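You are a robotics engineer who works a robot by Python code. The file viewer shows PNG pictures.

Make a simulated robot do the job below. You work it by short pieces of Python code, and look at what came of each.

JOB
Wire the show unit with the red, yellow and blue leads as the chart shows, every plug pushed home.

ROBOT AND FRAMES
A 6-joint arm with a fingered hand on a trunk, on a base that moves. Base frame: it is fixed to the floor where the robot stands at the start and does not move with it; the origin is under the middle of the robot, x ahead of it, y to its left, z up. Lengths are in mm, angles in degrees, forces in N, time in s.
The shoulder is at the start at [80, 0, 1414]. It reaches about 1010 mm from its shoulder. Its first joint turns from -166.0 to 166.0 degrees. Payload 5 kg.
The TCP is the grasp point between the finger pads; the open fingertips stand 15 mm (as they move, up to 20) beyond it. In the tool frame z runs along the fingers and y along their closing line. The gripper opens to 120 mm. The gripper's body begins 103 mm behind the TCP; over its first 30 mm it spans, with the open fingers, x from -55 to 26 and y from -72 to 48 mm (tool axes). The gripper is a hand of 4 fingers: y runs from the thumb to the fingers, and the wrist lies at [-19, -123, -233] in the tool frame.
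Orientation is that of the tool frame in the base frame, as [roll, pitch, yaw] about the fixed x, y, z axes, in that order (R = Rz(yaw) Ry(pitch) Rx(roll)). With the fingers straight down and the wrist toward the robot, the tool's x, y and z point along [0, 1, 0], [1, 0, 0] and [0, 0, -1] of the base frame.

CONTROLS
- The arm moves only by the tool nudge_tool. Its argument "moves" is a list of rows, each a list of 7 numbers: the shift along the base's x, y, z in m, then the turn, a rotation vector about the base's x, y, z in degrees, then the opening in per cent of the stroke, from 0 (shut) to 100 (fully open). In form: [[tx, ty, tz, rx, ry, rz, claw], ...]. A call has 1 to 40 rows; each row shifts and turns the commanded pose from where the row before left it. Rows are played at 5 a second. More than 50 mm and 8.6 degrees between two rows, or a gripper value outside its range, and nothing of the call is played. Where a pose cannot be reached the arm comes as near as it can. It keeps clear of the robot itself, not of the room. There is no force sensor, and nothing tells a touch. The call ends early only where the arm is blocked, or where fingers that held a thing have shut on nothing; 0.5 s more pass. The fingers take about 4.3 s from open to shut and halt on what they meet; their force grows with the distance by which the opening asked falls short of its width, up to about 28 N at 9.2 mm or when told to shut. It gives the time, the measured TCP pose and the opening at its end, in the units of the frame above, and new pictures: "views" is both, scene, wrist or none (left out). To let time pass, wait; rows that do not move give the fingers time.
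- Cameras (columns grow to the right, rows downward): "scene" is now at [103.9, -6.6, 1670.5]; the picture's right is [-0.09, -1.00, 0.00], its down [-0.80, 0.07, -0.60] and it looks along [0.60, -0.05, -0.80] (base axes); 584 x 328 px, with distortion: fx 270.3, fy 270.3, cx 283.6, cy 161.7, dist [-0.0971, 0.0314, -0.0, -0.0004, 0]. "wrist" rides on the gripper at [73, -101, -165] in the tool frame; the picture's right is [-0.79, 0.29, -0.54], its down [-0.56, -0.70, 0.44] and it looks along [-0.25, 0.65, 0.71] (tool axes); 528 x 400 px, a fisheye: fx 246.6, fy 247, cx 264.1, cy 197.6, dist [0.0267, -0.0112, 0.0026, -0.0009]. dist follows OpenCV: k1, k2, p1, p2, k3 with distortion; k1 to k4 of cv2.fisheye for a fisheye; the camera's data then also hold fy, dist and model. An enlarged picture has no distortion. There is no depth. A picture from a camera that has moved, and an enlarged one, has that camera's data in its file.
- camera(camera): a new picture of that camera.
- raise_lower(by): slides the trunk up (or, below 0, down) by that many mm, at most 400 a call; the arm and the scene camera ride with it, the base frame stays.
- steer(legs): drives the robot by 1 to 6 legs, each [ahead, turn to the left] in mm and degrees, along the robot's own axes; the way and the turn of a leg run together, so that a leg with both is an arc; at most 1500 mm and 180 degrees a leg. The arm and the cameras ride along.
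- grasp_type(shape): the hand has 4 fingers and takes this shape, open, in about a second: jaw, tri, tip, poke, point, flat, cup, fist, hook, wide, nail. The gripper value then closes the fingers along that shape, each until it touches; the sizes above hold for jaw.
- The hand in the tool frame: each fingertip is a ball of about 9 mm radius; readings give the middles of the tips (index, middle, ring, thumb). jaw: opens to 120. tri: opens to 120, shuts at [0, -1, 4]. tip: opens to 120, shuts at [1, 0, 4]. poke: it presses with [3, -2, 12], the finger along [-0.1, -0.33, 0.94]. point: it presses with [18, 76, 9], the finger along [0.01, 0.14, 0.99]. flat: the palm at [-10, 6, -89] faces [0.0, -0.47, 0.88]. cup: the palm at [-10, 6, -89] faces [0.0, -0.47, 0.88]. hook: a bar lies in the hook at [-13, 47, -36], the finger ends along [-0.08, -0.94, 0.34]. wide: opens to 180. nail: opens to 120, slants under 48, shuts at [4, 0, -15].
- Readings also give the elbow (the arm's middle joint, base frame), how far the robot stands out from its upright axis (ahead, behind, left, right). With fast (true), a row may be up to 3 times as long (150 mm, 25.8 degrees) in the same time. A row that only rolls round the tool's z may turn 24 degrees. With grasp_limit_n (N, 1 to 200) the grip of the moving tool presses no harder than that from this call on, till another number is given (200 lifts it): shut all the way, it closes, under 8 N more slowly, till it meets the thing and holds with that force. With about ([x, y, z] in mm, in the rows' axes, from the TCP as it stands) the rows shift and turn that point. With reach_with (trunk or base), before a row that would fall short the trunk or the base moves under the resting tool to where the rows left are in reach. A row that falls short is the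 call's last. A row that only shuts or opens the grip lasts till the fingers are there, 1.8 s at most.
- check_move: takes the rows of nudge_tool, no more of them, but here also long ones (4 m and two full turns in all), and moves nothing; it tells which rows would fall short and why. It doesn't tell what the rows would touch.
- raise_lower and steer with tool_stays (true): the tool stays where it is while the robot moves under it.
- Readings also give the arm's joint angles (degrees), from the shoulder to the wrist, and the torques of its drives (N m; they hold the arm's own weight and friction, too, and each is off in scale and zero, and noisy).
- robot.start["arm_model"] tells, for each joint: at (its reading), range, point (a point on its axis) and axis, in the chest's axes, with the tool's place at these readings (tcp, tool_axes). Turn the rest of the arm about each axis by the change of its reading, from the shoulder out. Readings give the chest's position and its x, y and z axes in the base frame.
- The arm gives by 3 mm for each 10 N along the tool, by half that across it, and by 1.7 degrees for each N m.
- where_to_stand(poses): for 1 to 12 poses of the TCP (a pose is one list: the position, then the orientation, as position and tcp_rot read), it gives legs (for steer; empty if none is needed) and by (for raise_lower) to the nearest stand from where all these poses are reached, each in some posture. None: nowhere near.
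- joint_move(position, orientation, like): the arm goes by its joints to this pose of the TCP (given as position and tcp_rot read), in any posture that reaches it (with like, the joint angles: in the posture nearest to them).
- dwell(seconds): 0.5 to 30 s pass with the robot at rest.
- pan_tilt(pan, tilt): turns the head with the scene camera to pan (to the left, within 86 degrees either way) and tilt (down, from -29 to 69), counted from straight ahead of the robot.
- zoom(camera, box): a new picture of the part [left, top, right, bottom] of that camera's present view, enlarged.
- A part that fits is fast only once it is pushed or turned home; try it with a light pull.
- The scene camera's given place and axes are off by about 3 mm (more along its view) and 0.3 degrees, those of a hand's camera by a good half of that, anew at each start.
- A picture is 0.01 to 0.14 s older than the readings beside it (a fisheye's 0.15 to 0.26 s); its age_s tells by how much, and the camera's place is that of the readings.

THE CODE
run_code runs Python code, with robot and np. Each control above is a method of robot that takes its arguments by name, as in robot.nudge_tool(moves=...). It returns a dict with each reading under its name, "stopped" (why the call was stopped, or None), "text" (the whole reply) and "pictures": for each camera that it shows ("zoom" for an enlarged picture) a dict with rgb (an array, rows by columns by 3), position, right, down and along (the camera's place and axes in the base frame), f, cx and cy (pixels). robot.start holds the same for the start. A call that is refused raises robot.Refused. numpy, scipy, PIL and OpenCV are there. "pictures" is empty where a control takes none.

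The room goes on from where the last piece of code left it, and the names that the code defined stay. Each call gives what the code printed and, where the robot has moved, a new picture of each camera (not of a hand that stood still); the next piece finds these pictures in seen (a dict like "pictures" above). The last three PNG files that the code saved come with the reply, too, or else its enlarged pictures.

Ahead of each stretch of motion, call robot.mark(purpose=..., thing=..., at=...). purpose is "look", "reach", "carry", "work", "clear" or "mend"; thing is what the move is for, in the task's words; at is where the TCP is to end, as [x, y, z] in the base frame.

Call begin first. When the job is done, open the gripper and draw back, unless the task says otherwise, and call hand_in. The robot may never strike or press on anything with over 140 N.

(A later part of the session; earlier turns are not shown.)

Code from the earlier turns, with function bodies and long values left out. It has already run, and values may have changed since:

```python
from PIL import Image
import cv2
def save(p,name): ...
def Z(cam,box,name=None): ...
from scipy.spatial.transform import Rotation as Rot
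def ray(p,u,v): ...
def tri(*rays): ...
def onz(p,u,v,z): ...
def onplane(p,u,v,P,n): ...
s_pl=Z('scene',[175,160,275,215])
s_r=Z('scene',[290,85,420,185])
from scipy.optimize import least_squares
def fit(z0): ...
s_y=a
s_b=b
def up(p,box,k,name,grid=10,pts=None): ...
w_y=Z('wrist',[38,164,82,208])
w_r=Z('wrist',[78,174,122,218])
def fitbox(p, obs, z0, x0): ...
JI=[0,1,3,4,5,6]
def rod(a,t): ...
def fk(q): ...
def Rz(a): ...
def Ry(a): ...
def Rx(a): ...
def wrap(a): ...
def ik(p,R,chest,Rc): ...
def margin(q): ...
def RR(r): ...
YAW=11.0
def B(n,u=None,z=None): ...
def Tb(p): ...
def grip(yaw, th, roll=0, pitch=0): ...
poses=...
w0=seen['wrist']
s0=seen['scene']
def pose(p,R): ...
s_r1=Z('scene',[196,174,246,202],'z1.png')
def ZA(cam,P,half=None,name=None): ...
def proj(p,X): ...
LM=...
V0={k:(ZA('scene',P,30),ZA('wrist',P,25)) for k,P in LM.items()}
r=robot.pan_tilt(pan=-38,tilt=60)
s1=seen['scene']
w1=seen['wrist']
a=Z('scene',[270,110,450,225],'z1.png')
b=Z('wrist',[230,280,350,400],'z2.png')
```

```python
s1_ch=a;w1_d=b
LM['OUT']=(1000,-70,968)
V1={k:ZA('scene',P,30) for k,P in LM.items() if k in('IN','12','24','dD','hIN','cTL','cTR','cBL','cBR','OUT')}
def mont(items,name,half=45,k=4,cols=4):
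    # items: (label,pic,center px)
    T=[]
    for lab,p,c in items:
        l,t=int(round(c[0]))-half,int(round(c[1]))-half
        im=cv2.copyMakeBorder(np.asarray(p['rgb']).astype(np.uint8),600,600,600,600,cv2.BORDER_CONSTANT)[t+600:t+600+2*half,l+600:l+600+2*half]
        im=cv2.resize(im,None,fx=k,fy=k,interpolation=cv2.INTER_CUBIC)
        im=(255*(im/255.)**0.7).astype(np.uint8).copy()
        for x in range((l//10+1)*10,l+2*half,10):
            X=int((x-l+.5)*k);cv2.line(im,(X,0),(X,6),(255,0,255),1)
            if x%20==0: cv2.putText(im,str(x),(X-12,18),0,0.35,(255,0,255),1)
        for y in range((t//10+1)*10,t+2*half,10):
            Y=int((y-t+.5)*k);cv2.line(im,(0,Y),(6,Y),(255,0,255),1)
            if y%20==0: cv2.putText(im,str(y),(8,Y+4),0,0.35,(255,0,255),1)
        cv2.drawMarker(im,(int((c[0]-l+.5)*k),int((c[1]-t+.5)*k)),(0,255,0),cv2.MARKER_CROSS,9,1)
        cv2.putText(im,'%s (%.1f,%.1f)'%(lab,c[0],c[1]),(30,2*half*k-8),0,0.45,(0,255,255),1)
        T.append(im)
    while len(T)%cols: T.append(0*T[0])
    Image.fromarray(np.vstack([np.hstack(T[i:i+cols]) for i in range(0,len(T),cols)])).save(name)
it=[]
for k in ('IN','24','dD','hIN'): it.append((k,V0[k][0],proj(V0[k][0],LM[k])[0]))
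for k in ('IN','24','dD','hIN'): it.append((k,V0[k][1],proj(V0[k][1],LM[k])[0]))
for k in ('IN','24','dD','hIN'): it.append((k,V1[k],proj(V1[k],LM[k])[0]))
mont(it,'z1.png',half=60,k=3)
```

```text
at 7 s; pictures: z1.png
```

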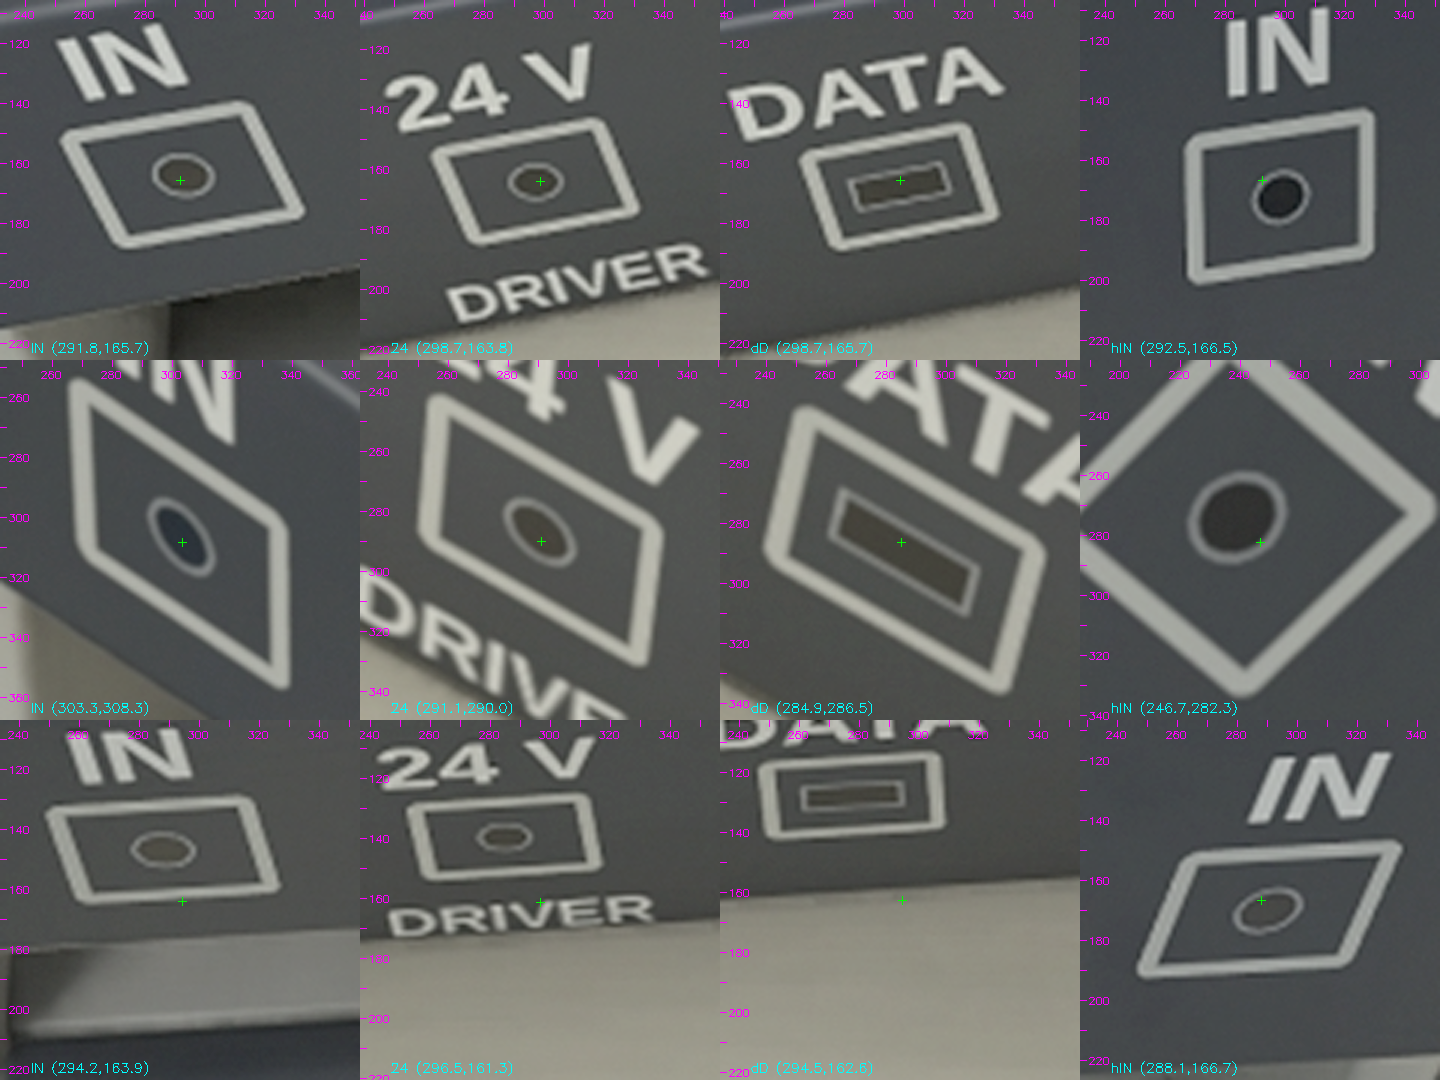

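```python
def axes(p): return np.array([p['right'],p['down'],p['along']]).T
def Z(cam,box,name=None):
    p0=robot.camera(camera=cam)['pictures'][cam]
    p=dict(robot.zoom(camera=cam,box=box)['pictures']['zoom']);p['cam']=cam;p['F']=axes(p0)
    if name: save(p,name)
    return p
for k in V0:
    V0[k][0].update(cam='scene',F=axes(s0));V0[k][1].update(cam='wrist',F=axes(w0))
for k in V1: V1[k].update(cam='scene',F=axes(s1))
s1_ch.update(cam='scene',F=axes(s1));w1_d.update(cam='wrist',F=axes(w1))
def sock(p,c,ret=False):
    g=cv2.cvtColor(np.asarray(p['rgb']).astype(np.uint8),cv2.COLOR_RGB2GRAY)
    k=4;G=cv2.resize(g,None,fx=k,fy=k,interpolation=cv2.INTER_CUBIC)
    x,y=int(c[0]),int(c[1]);w=g[max(0,y-70):y+70,max(0,x-70):x+70]
    th=(np.percentile(w,30)+np.percentile(w,97))/2 if len(c)<3 else c[2]
    cs,h=cv2.findContours((G>th).astype(np.uint8),cv2.RETR_CCOMP,cv2.CHAIN_APPROX_NONE)
    best=None
    for cc,hh in zip(cs,h[0]):
        if hh[3]>=0 and cv2.pointPolygonTest(cc,(float(c[0]*k),float(c[1]*k)),False)>0:
            if best is None or cv2.contourArea(cc)>cv2.contourArea(best): best=cc
    P=best[:,0].astype(float)
    for e in np.arange(0.01,0.1,0.005):
        ap=cv2.approxPolyDP(best,e*cv2.arcLength(best,True),True)[:,0].astype(float)
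        if len(ap)==4:break
    Ls=[]
    for i in range(4):
        A,Bq=ap[i],ap[(i+1)%4];d=Bq-A;L=np.linalg.norm(d);d/=L;nn=np.array([-d[1],d[0]])
        t=(P-A)@d/L;m=(t>.15)&(t<.85)&(abs((P-A)@nn)<10)
        vx,vy,x0,y0=cv2.fitLine(P[m].astype(np.float32),cv2.DIST_L2,0,.01,.01).ravel()
        Ls.append(np.cross([x0,y0,1.],[x0+vx*100.,y0+vy*100.,1.]))
    C=[np.cross(Ls[i-1],Ls[i]) for i in range(4)];C=np.array([q/q[2] for q in C])
    m=np.cross(np.cross(C[0],C[2]),np.cross(C[1],C[3]));m=m[:2]/m[2]
    m=(m+.5)/k-.5
    return (m,(C[:,:2]+.5)/k-.5) if ret else m
OBS=[]
for k,c0,c1,c2 in [('IN',(293,164),(303,306),(288,147)),('24',(297,164),(290,286),(284,140)),('dD',(298,168),(286,290),(278,127)),('hIN',(298,172),(239,274),(290,170))]:
    for p,c in ((V0[k][0],c0),(V0[k][1],c1),(V1[k],c2)):
        m=sock(p,c);print(k,c,m);OBS.append((k,p,m))
pw=ZA('wrist',onplane(w1_d,195,267,B(980,0,0),B(1,0,0)),22);pw2=ZA('wrist',onplane(w1_d,293,454,B(980,0,0),B(1,0,0)),22)
for k,p,q in (('dD',pw,(195,267)),('pD',pw2,(293,454))):
    c=proj(p,onplane(w1_d,*q,B(980,0,0),B(1,0,0)))[0];m=sock(p,c);print(k,c,m);OBS.append((k,p,m))
c=proj(V1['OUT'],onz(s1_ch,291,72,960))[0];m=sock(V1['OUT'],c);print(c,m);OBS.append(('OUT',V1['OUT'],m))
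it=[]
for k in ('cTL','cTR','cBL','cBR'): it.append((k,V0[k][0],proj(V0[k][0],LM[k])[0]))
for k in ('cTL','cTR','cBL','cBR'): it.append((k,V0[k][1],proj(V0[k][1],LM[k])[0]))
for k in ('cTL','cTR','cBL','cBR'): it.append((k,V1[k],proj(V1[k],LM[k])[0]))
mont(it,'z1.png',half=60,k=3)
```

```text
IN (293, 164) [292.93 164.09]
IN (303, 306) [303.39 306.92]
IN (288, 147) [288.33 146.99]
24 (297, 164) [297.39 164.22]
24 (290, 286) [290.8  287.22]
24 (284, 140) [285.08 139.62]
dD (298, 168) [298.69 167.83]
dD (286, 290) [286.16 289.92]
dD (278, 127) [277.87 127.84]
hIN (298, 172) [298.55 172.5 ]
hIN (239, 274) [238.9  274.31]
hIN (290, 170) [290.32 169.99]
dD [260.66 242.29] [259.37 241.14]
pD [258.57 411.88] [256.03 411.16]
[301.07 160.69] [301.65 161.63]
at 7 s; pictures: z1.png
```

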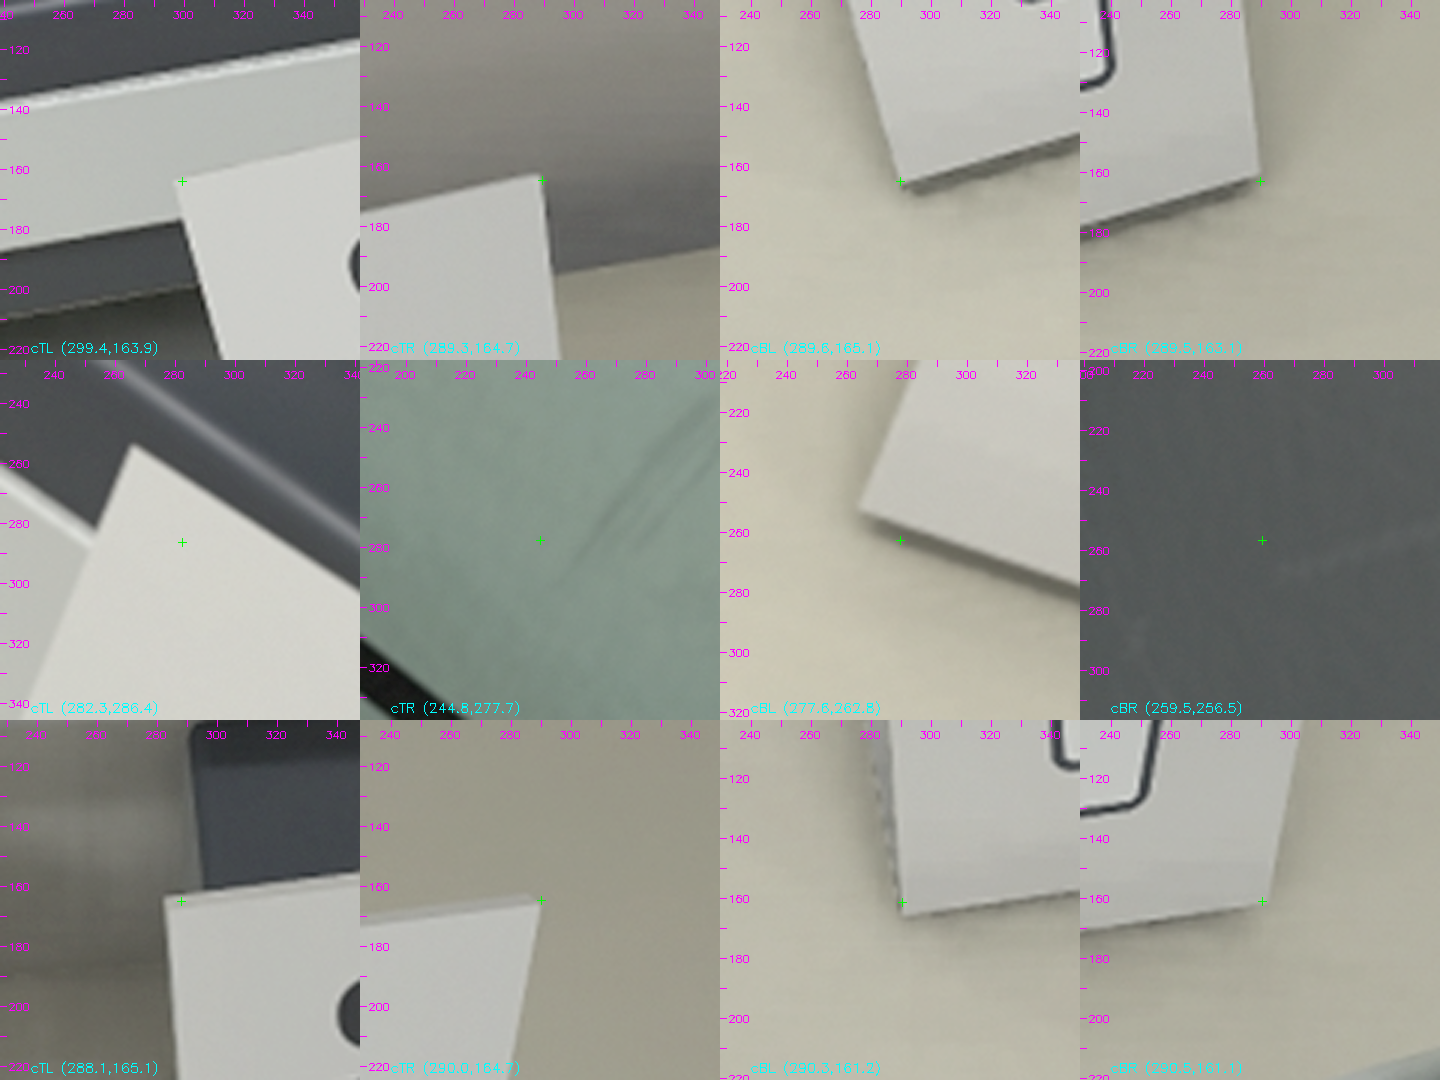

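```python
for k,c0,c1,c2 in [('cTL',(296.5,163.8),(265.7,253),(282.3,167)),('cTR',(289,162),None,(289.8,165.5)),('cBL',(289.8,166.6),(263.5,252.5),(290.3,165.2)),('cBR',(289.8,160.6),None,(292,161.5))]:
    for p,c in ((V0[k][0],c0),(V0[k][1],c1),(V1[k],c2)):
        if c is not None: OBS.append((k,p,np.array(c,float)))
CAL={'scene':np.zeros(6),'wrist':np.zeros(6)}
def cor(p,e=None):
    e=CAL[p['cam']] if e is None else e
    q=dict(p);F=p['F'];R=Rot.from_rotvec(F@np.radians(e[3:])).as_matrix()
    q['position']=np.array(p['position'])+F@e[:3]
    for k in('right','down','along'): q[k]=R@np.array(p[k])
    return q
PT={k:np.array(v,float) for k,v in LM.items()};PT['pD']=B(980,-50,815)
SOCK=['IN','24','dD','pD','OUT','hIN','12']
def vkey(p): return (p['cam'],)+tuple(np.round(p['position'],0))
def BA(verbose=True):
    names=sorted(set(o[0] for o in OBS));rs=[ray(p,*m) for _,p,m in OBS]
    vs=sorted(set(vkey(o[1]) for o in OBS));vi=[vs.index(vkey(o[1])) for o in OBS];ni=[names.index(o[0]) for o in OBS]
    O=np.array([r_[0] for r_ in rs]);D=np.array([r_[1] for r_ in rs]);F=np.array([o[1]['F'] for o in OBS]);ci=np.array([0 if o[1]['cam']=='scene' else 1 for o in OBS])
    N=len(names)
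    def res(x):
        E=x[:12].reshape(2,6);X=x[12:12+3*N].reshape(N,3);V=x[12+3*N:-1].reshape(-1,6);yaw=x[-1]
        e=E[ci]+V[vi]
        o=O+np.einsum('nij,nj->ni',F,e[:,:3]);d=Rot.from_rotvec(np.einsum('nij,nj->ni',F,np.radians(e[:,3:]))).apply(D)
        w=X[ni]-o;res.err=np.cross(w,d);rr=res.err/(0.1+0.0003*np.linalg.norm(w,axis=1))[:,None]
        P=dict(zip(names,X));nn=Rz(yaw)[:,0];ex=[]
        for a_,b_ in (('24','dD'),('dD','pD'),('IN','OUT'),('12','24')):
            if a_ in P and b_ in P: ex+=[(P[a_]-P[b_])@nn/.3,(P[a_][2]-P[b_][2])/.3]
        ex+=[(P['IN']-P['24'])@nn/2,(P['IN']-P['hIN'])@nn/2,(P['cTL'][2]-P['cTR'][2])/.3,(P['cBL'][2]-P['cBR'][2])/.3]
        return np.concatenate([rr.ravel(),E[0]/[2,2,4,.25,.25,.25],E[1]/[1.2,1.2,2.5,.15,.15,.15],(V/[.3,.3,.3,.04,.04,.04]).ravel(),ex])
    x0=np.concatenate([CAL['scene'],CAL['wrist']]+[PT[k] for k in names]+[np.zeros(6*len(vs)),[10.5]])
    s=least_squares(res,x0);x=s.x;res(x);sd=np.sqrt(np.diag(np.linalg.inv(s.jac.T@s.jac)))
    CAL['scene']=x[:6];CAL['wrist']=x[6:12]
    for i,k in enumerate(names):
        PT[k]=x[12+3*i:15+3*i]
        if verbose: print(k,Tb(PT[k]),'sd',sd[12+3*i:15+3*i],'err',np.linalg.norm(res.err[np.array(ni)==i],axis=1))
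    print('cal',CAL,'yaw',x[-1],'cost',s.cost)
    return x[-1]
FY=BA()
print('foot',Tb(onz(cor(w1_d),167,430,780)),Tb(onz(cor(s1_ch),89,188,780)))
print('blue2',Tb(onz(cor(s1_ch),383,58,785)),Tb(onz(cor(s1_ch),380,46,785)))
Image.new('RGB',(8,8)).save('z1.png')
```

```text
24 [983.82 167.32 812.58] sd [2.59 1.62 2.68] err [0.08 0.03 0.08]
IN [984.77 242.28 959.56] sd [2.45 1.64 2.42] err [0.12 0.05 0.16]
OUT [ 978.66 -267.08  959.57] sd [2.99 2.09 2.44] err [0.03]
cBL [723.48   0.06 785.85] sd [2.13 1.47 2.77] err [0.2  0.03 0.19]
cBR [ 751.02 -419.11  785.87] sd [2.81 2.3  2.77] err [0.11 0.1 ]
cTL [ 873.09   10.   1045.82] sd [2.15 1.47 2.11] err [0.21 0.04 0.26]
cTR [ 900.47 -409.23 1045.86] sd [2.85 2.19 2.12] err [0.33 0.24]
dD [982.84  87.3  812.55] sd [2.66 1.62 2.67] err [0.16 0.07 0.16 0.1 ]
hIN [ 978.72 -267.06 1106.66] sd [2.7  1.87 2.16] err [0.09 0.06 0.04]
pD [981.   -62.38 812.53] sd [2.84 2.02 2.69] err [0.07]
cal {'scene': array([-0.38, -0.93, -0.89,  0.07, -0.17, -0.06]), 'wrist': array([-0.14,  0.13,  0.95,  0.02, -0.02,  0.13])} yaw 10.312012932782764 cost 2.954929693072273
foot [916.96   8.96 780.  ] [917.01  11.39 780.  ]
blue2 [1114.56 -498.36  785.  ] [1139.5  -500.62  785.  ]
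at 7 s; pictures: z1.png
```

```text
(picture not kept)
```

```python
TZ=783.0
for p in (s_y,s_b,s_r1,s_pl,s_r): p.update(cam='scene',F=axes(s0))
for p in (w_y,w_r): p.update(cam='wrist',F=axes(w0))
x,c_=fitbox(cor(s_r1),[(1,-1,1,187.5,157),(1,1,1,192,188),(-1,-1,1,271,138.5),(-1,1,1,276,170),(1,1,0,199,204.5),(-1,1,0,282,186)],TZ,[660,205,1.8,28,13,11]);print(Tb([x[0],x[1],0]),np.degrees(x[2])-YAW,x[3:],c_)
x,c_=fitbox(cor(w_r),[(1,-1,1,217,201),(1,1,1,183,242),(-1,-1,1,352,253),(-1,1,1,320,294),(1,1,0,187,266),(-1,1,0,320,317)],TZ,[660,205,1.8,28,13,11]);print(Tb([x[0],x[1],0]),np.degrees(x[2])-YAW,x[3:],c_)
for q in [(350,129),(400,124),(450,123),(490,122),(540,112)]: print(Tb(onz(cor(s_y),*q,TZ+2)))
from scipy.interpolate import PchipInterpolator,CubicSpline
from scipy.spatial.transform import Slerp
ST=r
def state(): return np.array(ST['position']),RR(ST)
def chest(): return np.array(ST['chest position']),np.array(ST['chest axes']).T
def seg(a,b,r0,r1,n): return [(*(np.array(a)+(np.array(b)-np.array(a))*t),r0+(r1-r0)*t) for t in np.linspace(0,1,n)]
def hand(op):
    h=op/2+9
    return {'tips':[(0,h,4,9),(0,-h,4,9)],'index':seg((0,h+10,-10),(4,h*.5+35,-35),10,11,4)+seg((4,h*.5+35,-35),(12,38,-80),11,15,4),
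     'thumb':seg((0,-h-10,-12),(3,-h*.6-33,-50),11,16,4)+seg((3,-h*.6-33,-50),(3,-45,-105),16,26,4),
     'curl':[(-13,38,-30,11),(-34,36,-36,11),(-12,0,-52,10),(-33,-5,-62,10),(-13,12,-32,10),(-34,10,-40,10),(-42,36,-80,16),(-14,38,-80,15)],
     'palm':[(x_,y_,z_,24) for x_ in (-35,-15,4) for y_,z_ in ((24,-98),(0,-110),(-25,-120))]+[(-32,-48,-120,26),(0,-48,-120,26)],
     'flange':seg((-19,-55,-143),(-19,-100,-202),35,37,5),'wrist':[(-19,-123,-233,52)],'cam':[(73,-101,-165,20)]+seg((73,-105,-172),(10,-90,-188),10,12,5)}
def boxd(P,lo,hi):
    q=np.maximum(np.array(lo)-P,P-np.array(hi));return np.linalg.norm(np.maximum(q,0),axis=1)+np.minimum(q.max(1),0)
def envd(P):
    o=PT['cBL'];ex=PT['cBR']-o;W=np.linalg.norm(ex);ex=ex/W;ey=PT['cTL']-o;H=np.linalg.norm(ey);ey=ey/H;ez=np.cross(ex,ey)
    C=(P-o)@np.array([ex,ey,ez]).T;U=(P-PT['IN'])@Rz(FY);T=Tb(P)
    return {'chart':boxd(C,(0,0,-3),(W,H,0)),'unit':boxd(U,(0,-552,-200),(240,42,185)),'table':boxd(T,(620,-780,740),(1200,335,TZ)),'blue':boxd(T,(620,340,700),(1200,1500,860)),'wall':T[:,1]+800}
def clear(p,R,op=13,ch=None,br=0):
    ch=ch or chest();s=ik(p,R,*ch);out={}
    parts={k:(np.array(v)[:,:3]@R.T+p,np.array(v)[:,3]) for k,v in hand(op).items()}
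    q=None
    if s:
        q=s[br];pts=fk(q)[2];f_=lambda v:ch[0]+ch[1]@v
        v=np.array(seg(f_(pts[3]),f_(pts[4]),60,45,4)+seg(f_(pts[4]),f_(pts[5]),42,36,10));parts['arm']=(v[:,:3],v[:,3])
    for k,(P,rad) in parts.items():
        for e,d in envd(P).items():
            m=(d-rad).min()
            if e not in out or m<out[e][0]: out[e]=(round(float(m),1),k)
    return q,out
GOP=100.
def plan(wps,v=32,w=6,start=None,op0=None):
    # wps: (position in base, R, opening per cent)
    p0,R0_=start or state()
    Ps=np.array([p0]+[np.array(x[0],float) for x in wps]);Rs=[R0_]+[x[1] for x in wps];Os=[GOP if op0 is None else op0]+[x[2] for x in wps]
    rv=[Rot.from_matrix(Rs[i+1]@Rs[i].T).as_rotvec(degrees=True) for i in range(len(wps))]
    dt=[max(np.hypot(np.linalg.norm(Ps[i+1]-Ps[i])/v,np.linalg.norm(rv[i])/w),abs(Os[i+1]-Os[i])/4.5,1e-3) for i in range(len(wps))]
    t=np.r_[0,np.cumsum(dt)];T=t[-1];n=int(np.ceil(T+2))
    sp=np.minimum(1,np.minimum(np.arange(1,n+1),np.arange(n,0,-1))/3.);s=np.minimum(np.cumsum(sp)/sp.sum()*T,T)
    Q=Rot.from_matrix(Rs).as_quat()
    for i in range(1,len(Q)):
        if Q[i]@Q[i-1]<0: Q[i]*=-1
    P=PchipInterpolator(t,Ps)(s)
    Rr=(Rot.from_quat(PchipInterpolator(t,Q)(s)) if len(wps)>1 else Slerp(t,Rot.from_matrix(Rs))(s)).as_matrix();O=np.interp(s,t,Os)
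    rows=[];pp,Rp=p0,R0_
    for a,b,c in zip(P,Rr,O):
        rows.append([*((a-pp)/1000),*Rot.from_matrix(b@Rp.T).as_rotvec(degrees=True),c]);pp,Rp=a,b
    rows=np.array(rows)
    if np.linalg.norm(rows[:,:3],axis=1).max()>.049 or np.linalg.norm(rows[:,3:6],axis=1).max()>8.5: return plan(wps,v*.9,w*.9,start,op0)
    return dict(rows=rows,P=P,R=Rr,O=O)
def check(pl,ch=None,every=0,remote=True):
    worst={};mm=999
    for i,(p,R,o) in enumerate(zip(pl['P'],pl['R'],pl['O'])):
        q,c=clear(p,R,max(13,o*1.2),ch);m=margin(q) if q is not None else -999;mm=min(mm,m)
        for e in c:
            if e not in worst or c[e][0]<worst[e][0]: worst[e]=(*c[e],i)
        if every and (i%every==0 or i==len(pl['P'])-1): print(i,Tb(p).round(),None if q is None else q[JI].round(),c['chart'],c['unit'])
    print(len(pl['P']),'rows; joint margin',round(mm,1),worst)
    if remote and ch is None: print(robot.check_move(moves=pl['rows'][:40].tolist())['text'])
def rep():
    p,R=state();print('t',ST['clock'],'TCP(table)',Tb(p),'rot',ST['tcp_rot'],'open',ST['opening'],'stopped',ST['stopped']);print(' tips',ST['fingertips'][0],ST['fingertips'][3],'q',ST['joint angles'],'tau',ST['joint torques'])
def play(rows,**kw):
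    global ST,GOP
    rows=np.array(rows['rows'] if isinstance(rows,dict) else rows,float)
    for i in range(0,len(rows),40):
        ST=robot.nudge_tool(moves=rows[i:i+40].tolist(),**kw);GOP=float(rows[i:i+40][-1,6])
        if ST['stopped']: print(ST['text']);break
    rep()
G=grip(89,27)
tgt=B(690,71,TZ+60)
pl=plan([(B(690,130,950),G,30),(tgt,G,20)]);check(pl,every=4)
```

```text
[689.14  77.8    0.  ] 89.14845673217748 [27.54 12.51 10.48] 0.039830565603215067
[689.52  77.84   0.  ] 89.34029161860579 [27.08 11.81 11.75] 0.04109557614053156
[665.2  105.42 785.  ]
[662.56  89.27 785.  ]
[658.38  73.29 785.  ]
[655.12  60.49 785.  ]
[654.35  43.99 785.  ]
0 [ 814.  358. 1213.] [   7.   20.  132.    4. -115.   -2.] (322.1, 'arm') (161.6, 'tips')
4 [ 768.  306. 1172.] [  14.    5.  142.    9. -108.    9.] (306.1, 'curl') (152.9, 'index')
8 [ 731.  248. 1111.] [ 26. -13. 144.  17. -92.  11.] (223.3, 'curl') (184.0, 'index')
12 [ 706.  190. 1035.] [ 44. -24. 137.  28. -78.  -1.] (157.7, 'curl') (213.3, 'index')
16 [690. 131. 951.] [ 62. -26. 123.  39. -75. -22.] (102.5, 'curl') (233.7, 'index')
20 [689.  76. 853.] [ 74. -20. 103.  44. -72. -41.] (37.4, 'curl') (236.6, 'index')
21 [690.  71. 843.] [ 75. -19. 100.  45. -71. -43.] (30.4, 'curl') (236.3, 'index')
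22 rows; joint margin -0.3 {'chart': (30.4, 'curl', 21), 'unit': (151.7, 'index', 3), 'table': (47.4, 'tips', 21), 'blue': (211.3, 'tips', 14), 'wall': (698.5, 'wrist', 21)}
would fall short: row 11, 12, 13, 14, 15, 16, 17, 18, 19, 20, 21, 22 (row 11: the arm would meet the robot's body; short by 25.0 mm and 2.0 degrees; another posture of the arm reaches the last pose; with reach_with the robot looks for a place from which the rows are in reach)
fingertips at the last pose, as now bent (base frame): [[727.0, 215.0, 838.0], [666.0, 165.0, 887.0], [666.0, 142.0, 885.0], [595.0, 190.0, 841.0]]
at 7 s; pictures: scene, wrist
```

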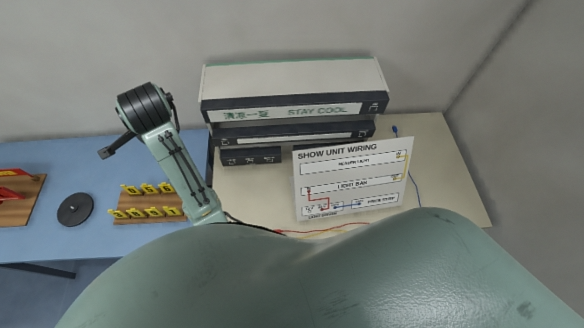

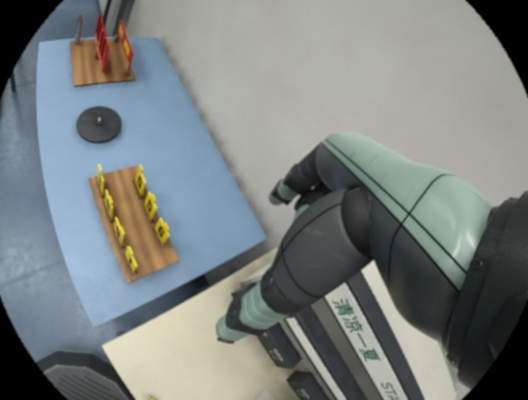

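```python
fin=B(689.3,72,TZ+13)
for wps in ([(B(800,160,1000),grip(100,20),30),(B(735,85,880),G,20),(tgt,G,20),(fin,G,20)],
            [(B(770,160,1050),grip(100,20),30),(B(700,72,880),G,20),(fin,G,20)]):
    pl=plan(wps);check(pl,every=2)
```

```text
0 [ 819.  359. 1213.] [   7.   21.  131.    4. -115.   -3.] (320.4, 'arm') (159.2, 'curl')
2 [ 821.  340. 1199.] [  10.   19.  132.    7. -113.   -2.] (317.6, 'arm') (140.8, 'tips')
4 [ 822.  317. 1179.] [  14.   15.  132.   10. -111.   -1.] (310.4, 'arm') (119.1, 'index')
6 [ 821.  293. 1155.] [  19.   11.  132.   13. -107.   -1.] (281.7, 'curl') (104.3, 'index')
8 [ 818.  268. 1128.] [  24.    7.  131.   16. -102.   -1.] (244.4, 'curl') (102.0, 'index')
10 [ 815.  242. 1099.] [ 28.   2. 130.  19. -97.  -2.] (206.5, 'curl') (102.2, 'curl')
12 [ 810.  215. 1068.] [ 34.  -2. 128.  22. -92.  -5.] (164.6, 'curl') (105.4, 'curl')
14 [ 805.  188. 1035.] [ 39.  -5. 124.  25. -87.  -8.] (120.4, 'curl') (112.2, 'curl')
16 [ 800.  161. 1001.] [ 45.  -8. 120.  29. -82. -11.] (79.5, 'palm') (119.8, 'curl')
18 [786. 132. 960.] [ 52. -11. 115.  33. -77. -16.] (46.1, 'curl') (138.0, 'curl')
20 [759. 103. 914.] [ 60. -15. 109.  38. -72. -23.] (20.9, 'curl') (166.1, 'index')
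22 [725.  80. 872.] [ 68. -17. 104.  43. -71. -34.] (21.6, 'curl') (201.6, 'index')
24 [690.  71. 829.] [ 75. -18.  98.  45. -70. -45.] (25.3, 'curl') (236.7, 'index')
26 [689.  72. 796.] [ 75. -17.  91.  47. -66. -49.] (14.8, 'curl') (237.0, 'index')
27 rows; joint margin -0.3 {'chart': (14.8, 'curl', 26), 'unit': (101.7, 'index', 7), 'table': (0.4, 'tips', 26), 'blue': (211.9, 'tips', 15), 'wall': (698.6, 'wrist', 24)}
every row is in reach
fingertips at the last pose, as now bent (base frame): [[726.0, 216.0, 791.0], [666.0, 166.0, 840.0], [666.0, 143.0, 838.0], [594.0, 191.0, 793.0]]
0 [ 818.  358. 1215.] [   7.   21.  132.    4. -116.   -3.] (320.2, 'arm') (161.1, 'tips')
2 [ 814.  338. 1211.] [  10.   19.  134.    7. -116.   -1.] (316.1, 'arm') (148.9, 'tips')
4 [ 808.  313. 1200.] [  14.   16.  136.   11. -115.    1.] (314.0, 'arm') (135.6, 'index')
6 [ 803.  287. 1182.] [  19.   12.  137.   14. -112.    2.] (292.9, 'curl') (126.6, 'index')
8 [ 797.  262. 1160.] [  24.    7.  137.   17. -108.    2.] (257.5, 'curl') (126.9, 'index')
10 [ 790.  235. 1134.] [  30.    2.  137.   20. -104.    1.] (220.6, 'curl') (131.5, 'index')
12 [ 783.  209. 1106.] [ 35.  -2. 135.  23. -99.  -1.] (181.8, 'curl') (135.5, 'curl')
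14 [ 776.  182. 1075.] [ 41.  -7. 133.  27. -94.  -5.] (139.8, 'curl') (142.2, 'curl')
16 [ 768.  154. 1043.] [ 48. -10. 130.  30. -89.  -9.] (101.5, 'curl') (152.5, 'curl')
18 [ 749.  121. 1001.] [ 57. -14. 125.  34. -84. -16.] (73.8, 'curl') (175.4, 'index')
20 [723.  90. 947.] [ 66. -18. 118.  39. -80. -26.] (58.7, 'curl') (202.4, 'index')
22 [702.  73. 890.] [ 73. -19. 108.  43. -76. -36.] (41.9, 'curl') (224.0, 'index')
24 [693.  72. 829.] [ 75. -18.  97.  45. -69. -44.] (23.6, 'curl') (233.7, 'index')
26 [689.  72. 796.] [ 75. -17.  91.  47. -66. -49.] (14.8, 'curl') (237.0, 'index')
27 rows; joint margin -0.9 {'chart': (14.8, 'curl', 26), 'unit': (125.4, 'index', 7), 'table': (0.4, 'tips', 26), 'blue': (244.7, 'tips', 17), 'wall': (699.2, 'wrist', 24)}
every row is in reach
fingertips at the last pose, as now bent (base frame): [[726.0, 216.0, 791.0], [666.0, 166.0, 840.0], [666.0, 143.0, 838.0], [594.0, 191.0, 794.0]]
at 7 s; pictures: scene, wrist
```

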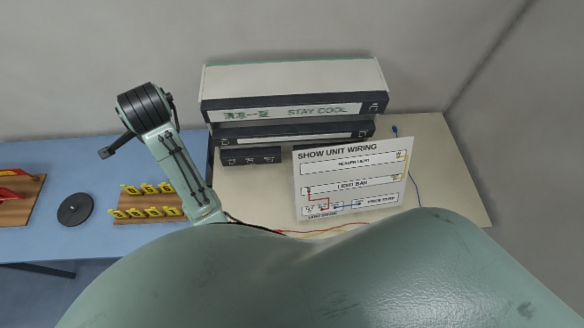

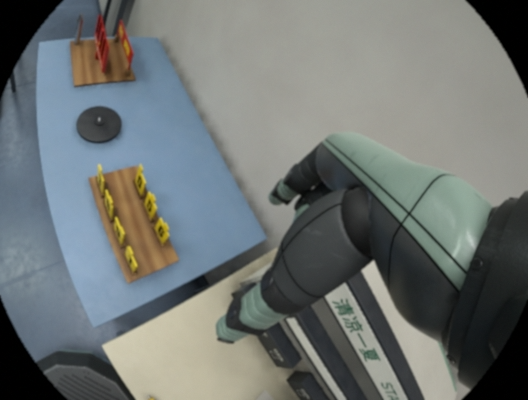

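```python
G=grip(89.3,29)
tgt=B(690,73,TZ+50)
pl=plan([(B(780,170,1030),grip(100,20),35),(B(702,80,890),G,20),(tgt,G,20)]);check(pl)
robot.mark(purpose='reach',thing='red lead, first plug',at=tgt.tolist())
play(pl)
p,R=state()
a=ZA('wrist',p+np.array([0,0,-20]),70,'z1.png')
```

```text
25 rows; joint margin -0.4 {'chart': (26.6, 'curl', 24), 'unit': (118.4, 'index', 7), 'table': (37.5, 'tips', 24), 'blue': (224.0, 'tips', 15), 'wall': (692.9, 'wrist', 24)}
every row is in reach
fingertips at the last pose, as now bent (base frame): [[727.0, 218.0, 828.0], [667.0, 166.0, 875.0], [667.0, 143.0, 873.0], [595.0, 192.0, 830.0]]
t 12.9 TCP(table) [688.46  72.37 833.5 ] rot [179.8, -29.0, 100.5] open 22.0 stopped None
 tips [1.5, 21.1, 4.6] [0.0, -23.5, 3.8] q [76.3, -17.9, 0.0, 96.9, 46.9, -71.7, -45.1] tau [-0.04, 1.72, 0.86, 6.84, 1.2, 0.11, 0.17]
at 13 s; pictures: scene, wrist, z1.png
```

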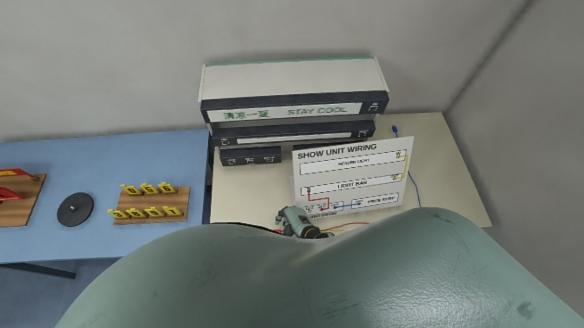

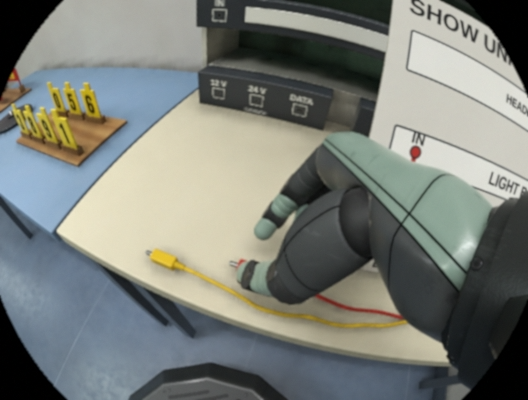

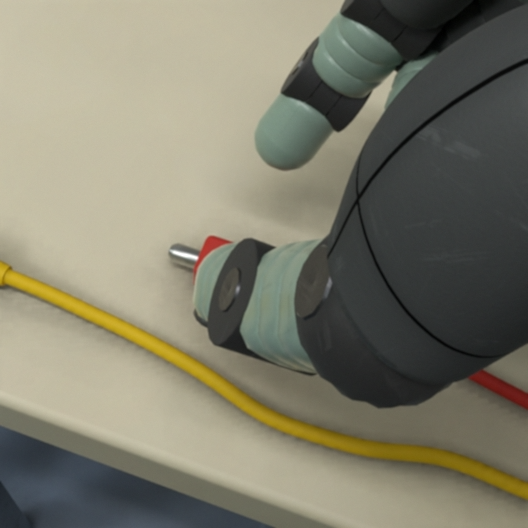

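```python
def addsock(k,cam='wrist',half=24):
    p=ZA(cam,PT[k],half);c=proj(cor(p),PT[k])[0];m=sock(p,c);print(k,c,m);OBS.append((k,p,m));return (k,p,m)
it=[addsock(k) for k in('IN','24','dD')]
PT['rtip']=B(689.6,101.5,TZ+5.5);PT['ytip']=np.array([619.6,311,TZ+5.5])
w2r=ZA('wrist',PT['rtip'],30);w2y=ZA('wrist',PT['ytip']+np.array([3,-20,0]),30)
for k,p in (('rtip',s_r1),('rtip',w_r),('rtip',w2r),('ytip',s_y),('ytip',w_y),('ytip',w2y)): it.append((k,p,proj(cor(p),PT[k])[0]))
mont(it,'z1.png',half=60,k=3,cols=3)
up(w2y,(80,130,480,400),3,'z2.png',20)
```

```text
IN [272.3  193.32] [276.86 201.59]
24 [265.95 270.71] [270.02 279.73]
dD [257.78 269.21] [260.73 278.55]
at 13 s; pictures: z1.png, z2.png
```

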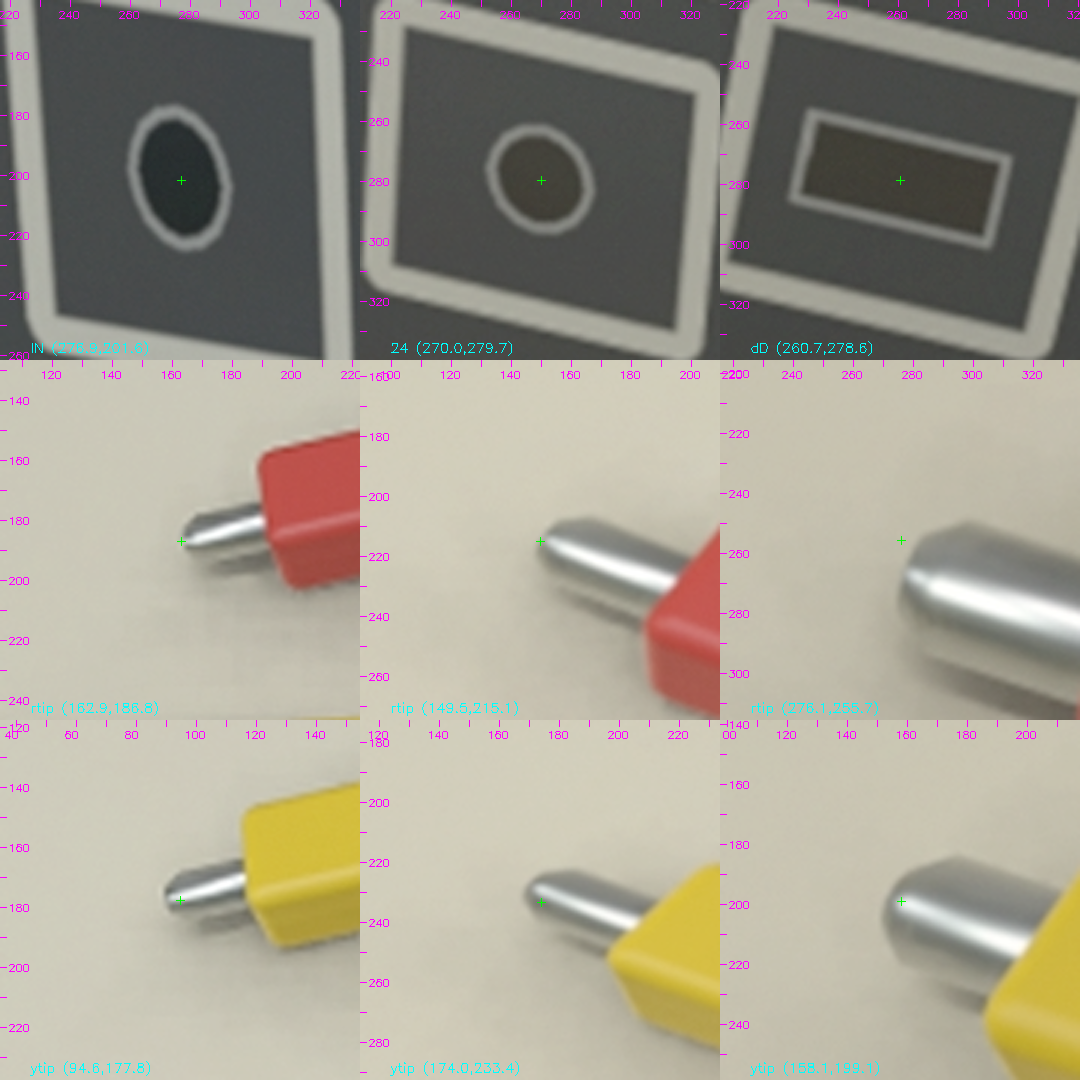

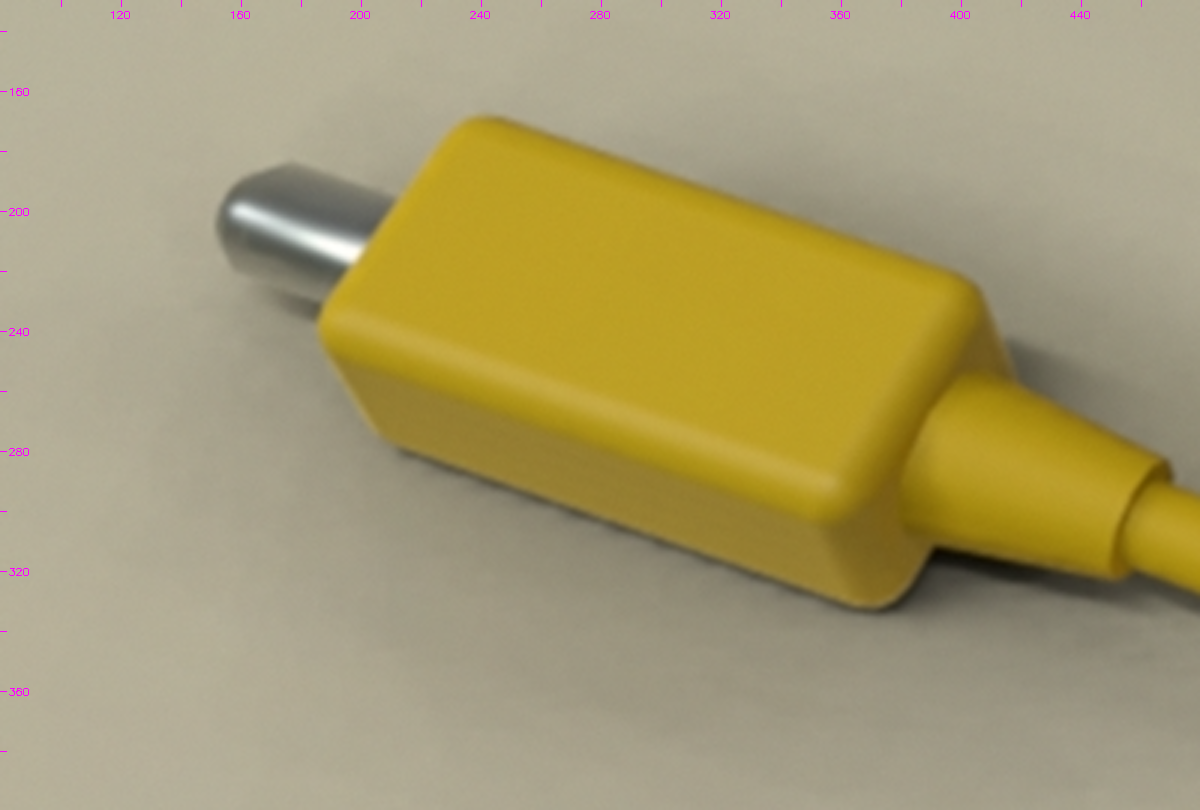

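```python
for k,p,m in (('rtip',s_r1,(163.5,186.3)),('rtip',w_r,(149.5,215.5)),('rtip',w2r,(277,268.5)),('ytip',s_y,(89.8,176)),('ytip',w_y,(169.5,229)),('ytip',w2y,(157,201))): OBS.append((k,p,np.array(m,float)))
FY=BA()
p,R=state();ft=np.array(ST['fingertips'])@R.T+p
a=ZA('wrist',p,45);print(proj(cor(a),ft[[0,3]]),a['f']*9/np.linalg.norm(ft[[0,3]]-a['position'],axis=1))
im=cv2.resize(a['rgb'].astype(np.uint8),None,fx=2,fy=2)
for q,f_ in zip(proj(cor(a),ft[[0,3]]),ft[[0,3]]): cv2.circle(im,(int(q[0]*2+1),int(q[1]*2+1)),int(2*a['f']*9/np.linalg.norm(f_-a['position'])),(255,0,0),1)
Image.fromarray(im).save('z1.png')
```

```text
24 [984.95 167.8  809.87] sd [1.9  1.09 1.37] err [0.11 0.07 0.05 0.05]
IN [985.73 242.73 957.26] sd [1.76 1.04 1.2 ] err [0.27 0.02 0.06 0.06]
OUT [ 980.18 -267.02  957.26] sd [2.16 1.65 1.23] err [0.01]
cBL [724.38   0.18 783.55] sd [1.68 1.11 2.02] err [0.26 0.08 0.22]
cBR [ 752.34 -419.38  783.56] sd [2.22 1.92 2.03] err [0.1 0.1]
cTL [ 874.06   10.24 1043.87] sd [1.67 1.09 1.33] err [0.21 0.08 0.29]
cTR [ 901.87 -409.21 1043.9 ] sd [2.2  1.79 1.35] err [0.28 0.21]
dD [984.06  87.76 809.84] sd [1.95 1.13 1.37] err [0.16 0.08 0.13 0.14 0.05]
hIN [ 980.35 -266.91 1104.42] sd [2.13 1.48 1.46] err [0.1  0.12 0.16]
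pD [982.4  -62.39 809.83] sd [2.07 1.52 1.4 ] err [0.03]
rtip [690.07 101.88 786.83] sd [1.62 1.22 2.79] err [0.23 0.16 0.11]
ytip [669.24 189.02 786.06] sd [1.25 1.2  1.88] err [0.27 0.14 0.08]
cal {'scene': array([-0.3 , -0.96,  0.66,  0.04, -0.19, -0.12]), 'wrist': array([-0.61, -0.64,  2.81, -0.03, -0.1 ,  0.06])} yaw 10.37528299845332 cost 6.007641252839837
[[288.43 149.36]
 [207.18 409.47]] [55.39 61.36]
at 13 s; pictures: z1.png
```

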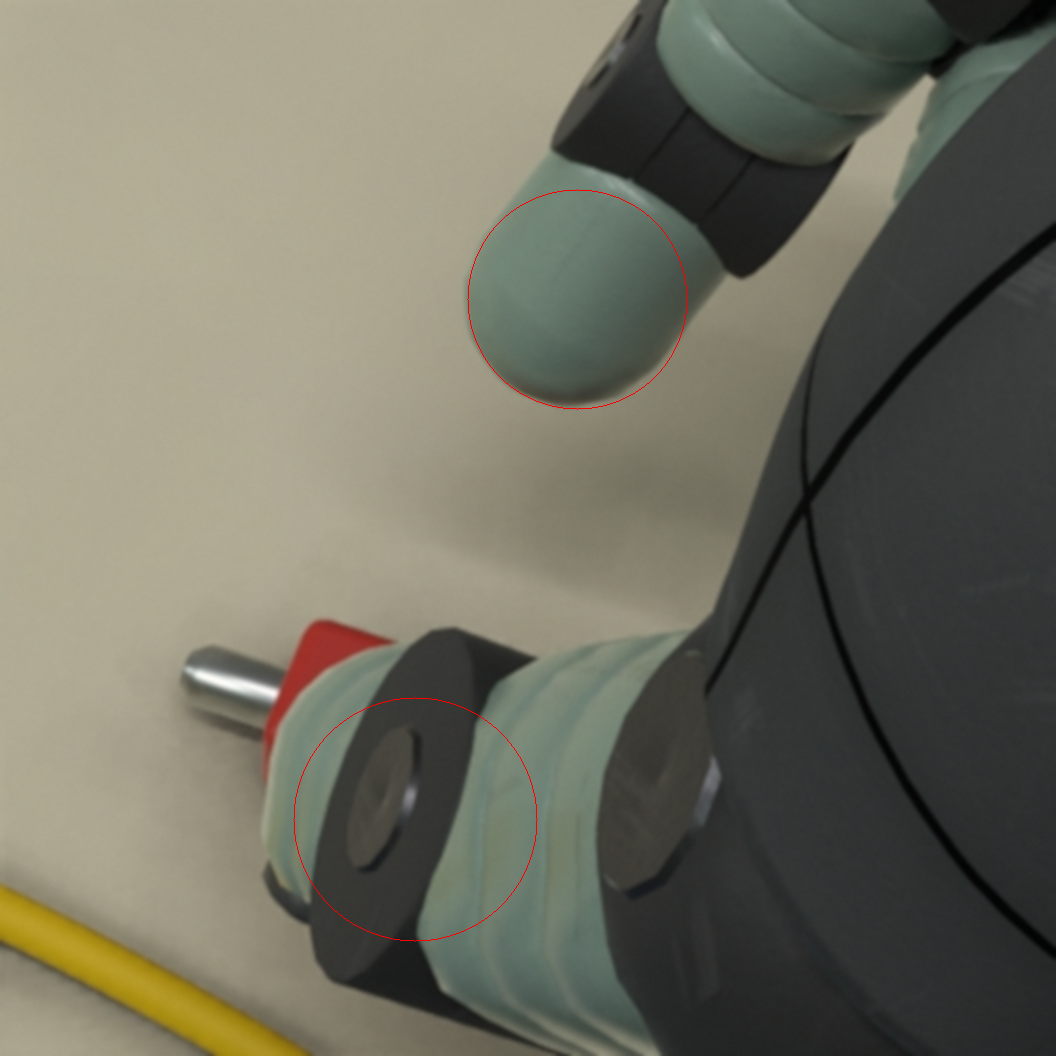

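```python
TZ=780.3
tgt=B(690.7,69.8,793.3)
pl=plan([(tgt,G,18)],v=14)
robot.mark(purpose='reach',thing='red lead, first plug',at=tgt.tolist())
play(pl)
p,R=state()
a=ZA('wrist',p,45,'z1.png')
print(Tb(np.array(ST['fingertips'])[[0,3]]@R.T+p))
```

```text
t 14.4 TCP(table) [692.2  69.6 795.9] rot [179.9, -29.0, 100.4] open 20.2 stopped None
 tips [0.7, 20.0, 6.1] [2.0, -21.0, 3.9] q [76.1, -15.3, 0.0, 88.2, 48.4, -67.5, -49.7] tau [0.16, 0.66, 0.46, 4.48, -0.13, 0.54, -0.41]
[[712.24  72.94 790.93]
 [671.24  73.48 793.43]]
at 14 s; pictures: scene, wrist, z1.png
```

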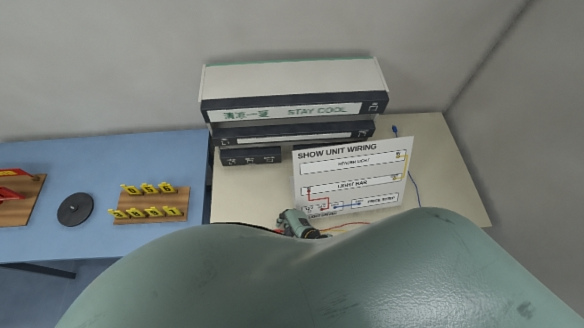

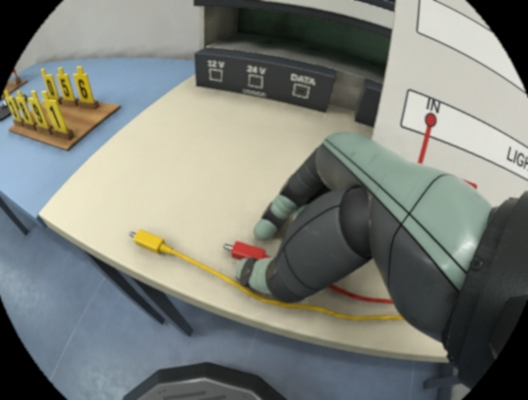

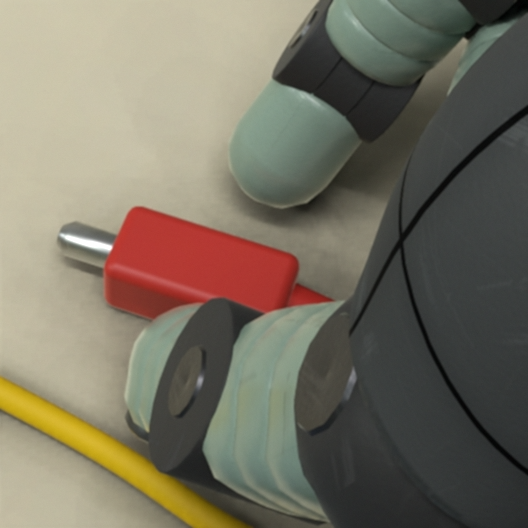

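```python
robot.mark(purpose='reach',thing='red lead, first plug',at=B(691,69.6,795.5).tolist())
d=B(-1.0,0,1.0)/1000
play([[*d,0,0,0,14],[0,0,0,0,0,0,0],[0,0,0,0,0,0,0]],grasp_limit_n=18)
p,R=state()
a=ZA('wrist',p,45,'z1.png')
print(Tb(np.array(ST['fingertips'])[[0,3]]@R.T+p))
```

```text
t 15.7 TCP(table) [690.11  70.41 795.  ] rot [-179.8, -28.9, 100.3] open 14.5 stopped None
 tips [2.4, 12.0, 3.8] [2.2, -13.7, 1.8] q [76.2, -15.5, 0.0, 88.3, 48.4, -67.5, -49.8] tau [-0.08, 2.23, 0.56, 5.64, 0.93, 0.46, -0.14]
[[702.15  74.22 792.8 ]
 [676.44  73.35 794.53]]
at 16 s; pictures: scene, wrist, z1.png
```

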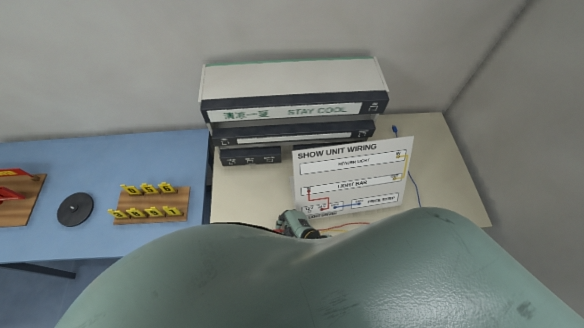

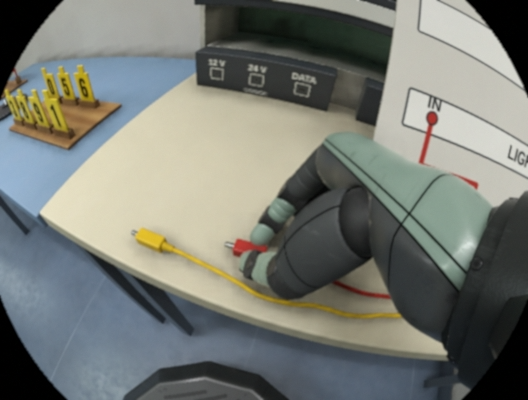

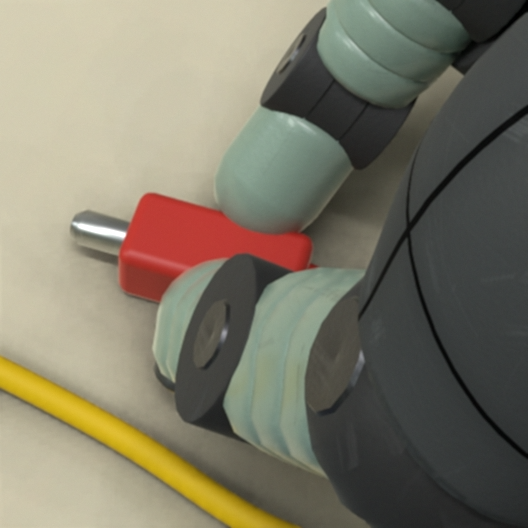

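```python
robot.mark(purpose='carry',thing='red lead, first plug',at=B(690,72,820).tolist())
play([[0,0,.004,0,0,0,0],[0,0,.007,0,0,0,0],[0,0,.008,0,0,0,0],[0,0,.007,0,0,0,0]])
p,R=state()
a=ZA('wrist',p,45,'z1.png');b=ZA('scene',p+np.array([0,0,60]),45,'z2.png')
```

```text
t 16.9 TCP(table) [691.02  70.34 817.8 ] rot [-180.0, -28.9, 100.3] open 14.0 stopped None
 tips [2.8, 12.0, 3.8] [1.5, -15.6, 3.0] q [76.2, -16.8, 0.0, 93.6, 47.3, -70.2, -46.7] tau [0.63, 3.07, 0.33, 6.13, 1.28, -0.01, 0.08]
at 17 s; pictures: scene, wrist, z1.png, z2.png
```

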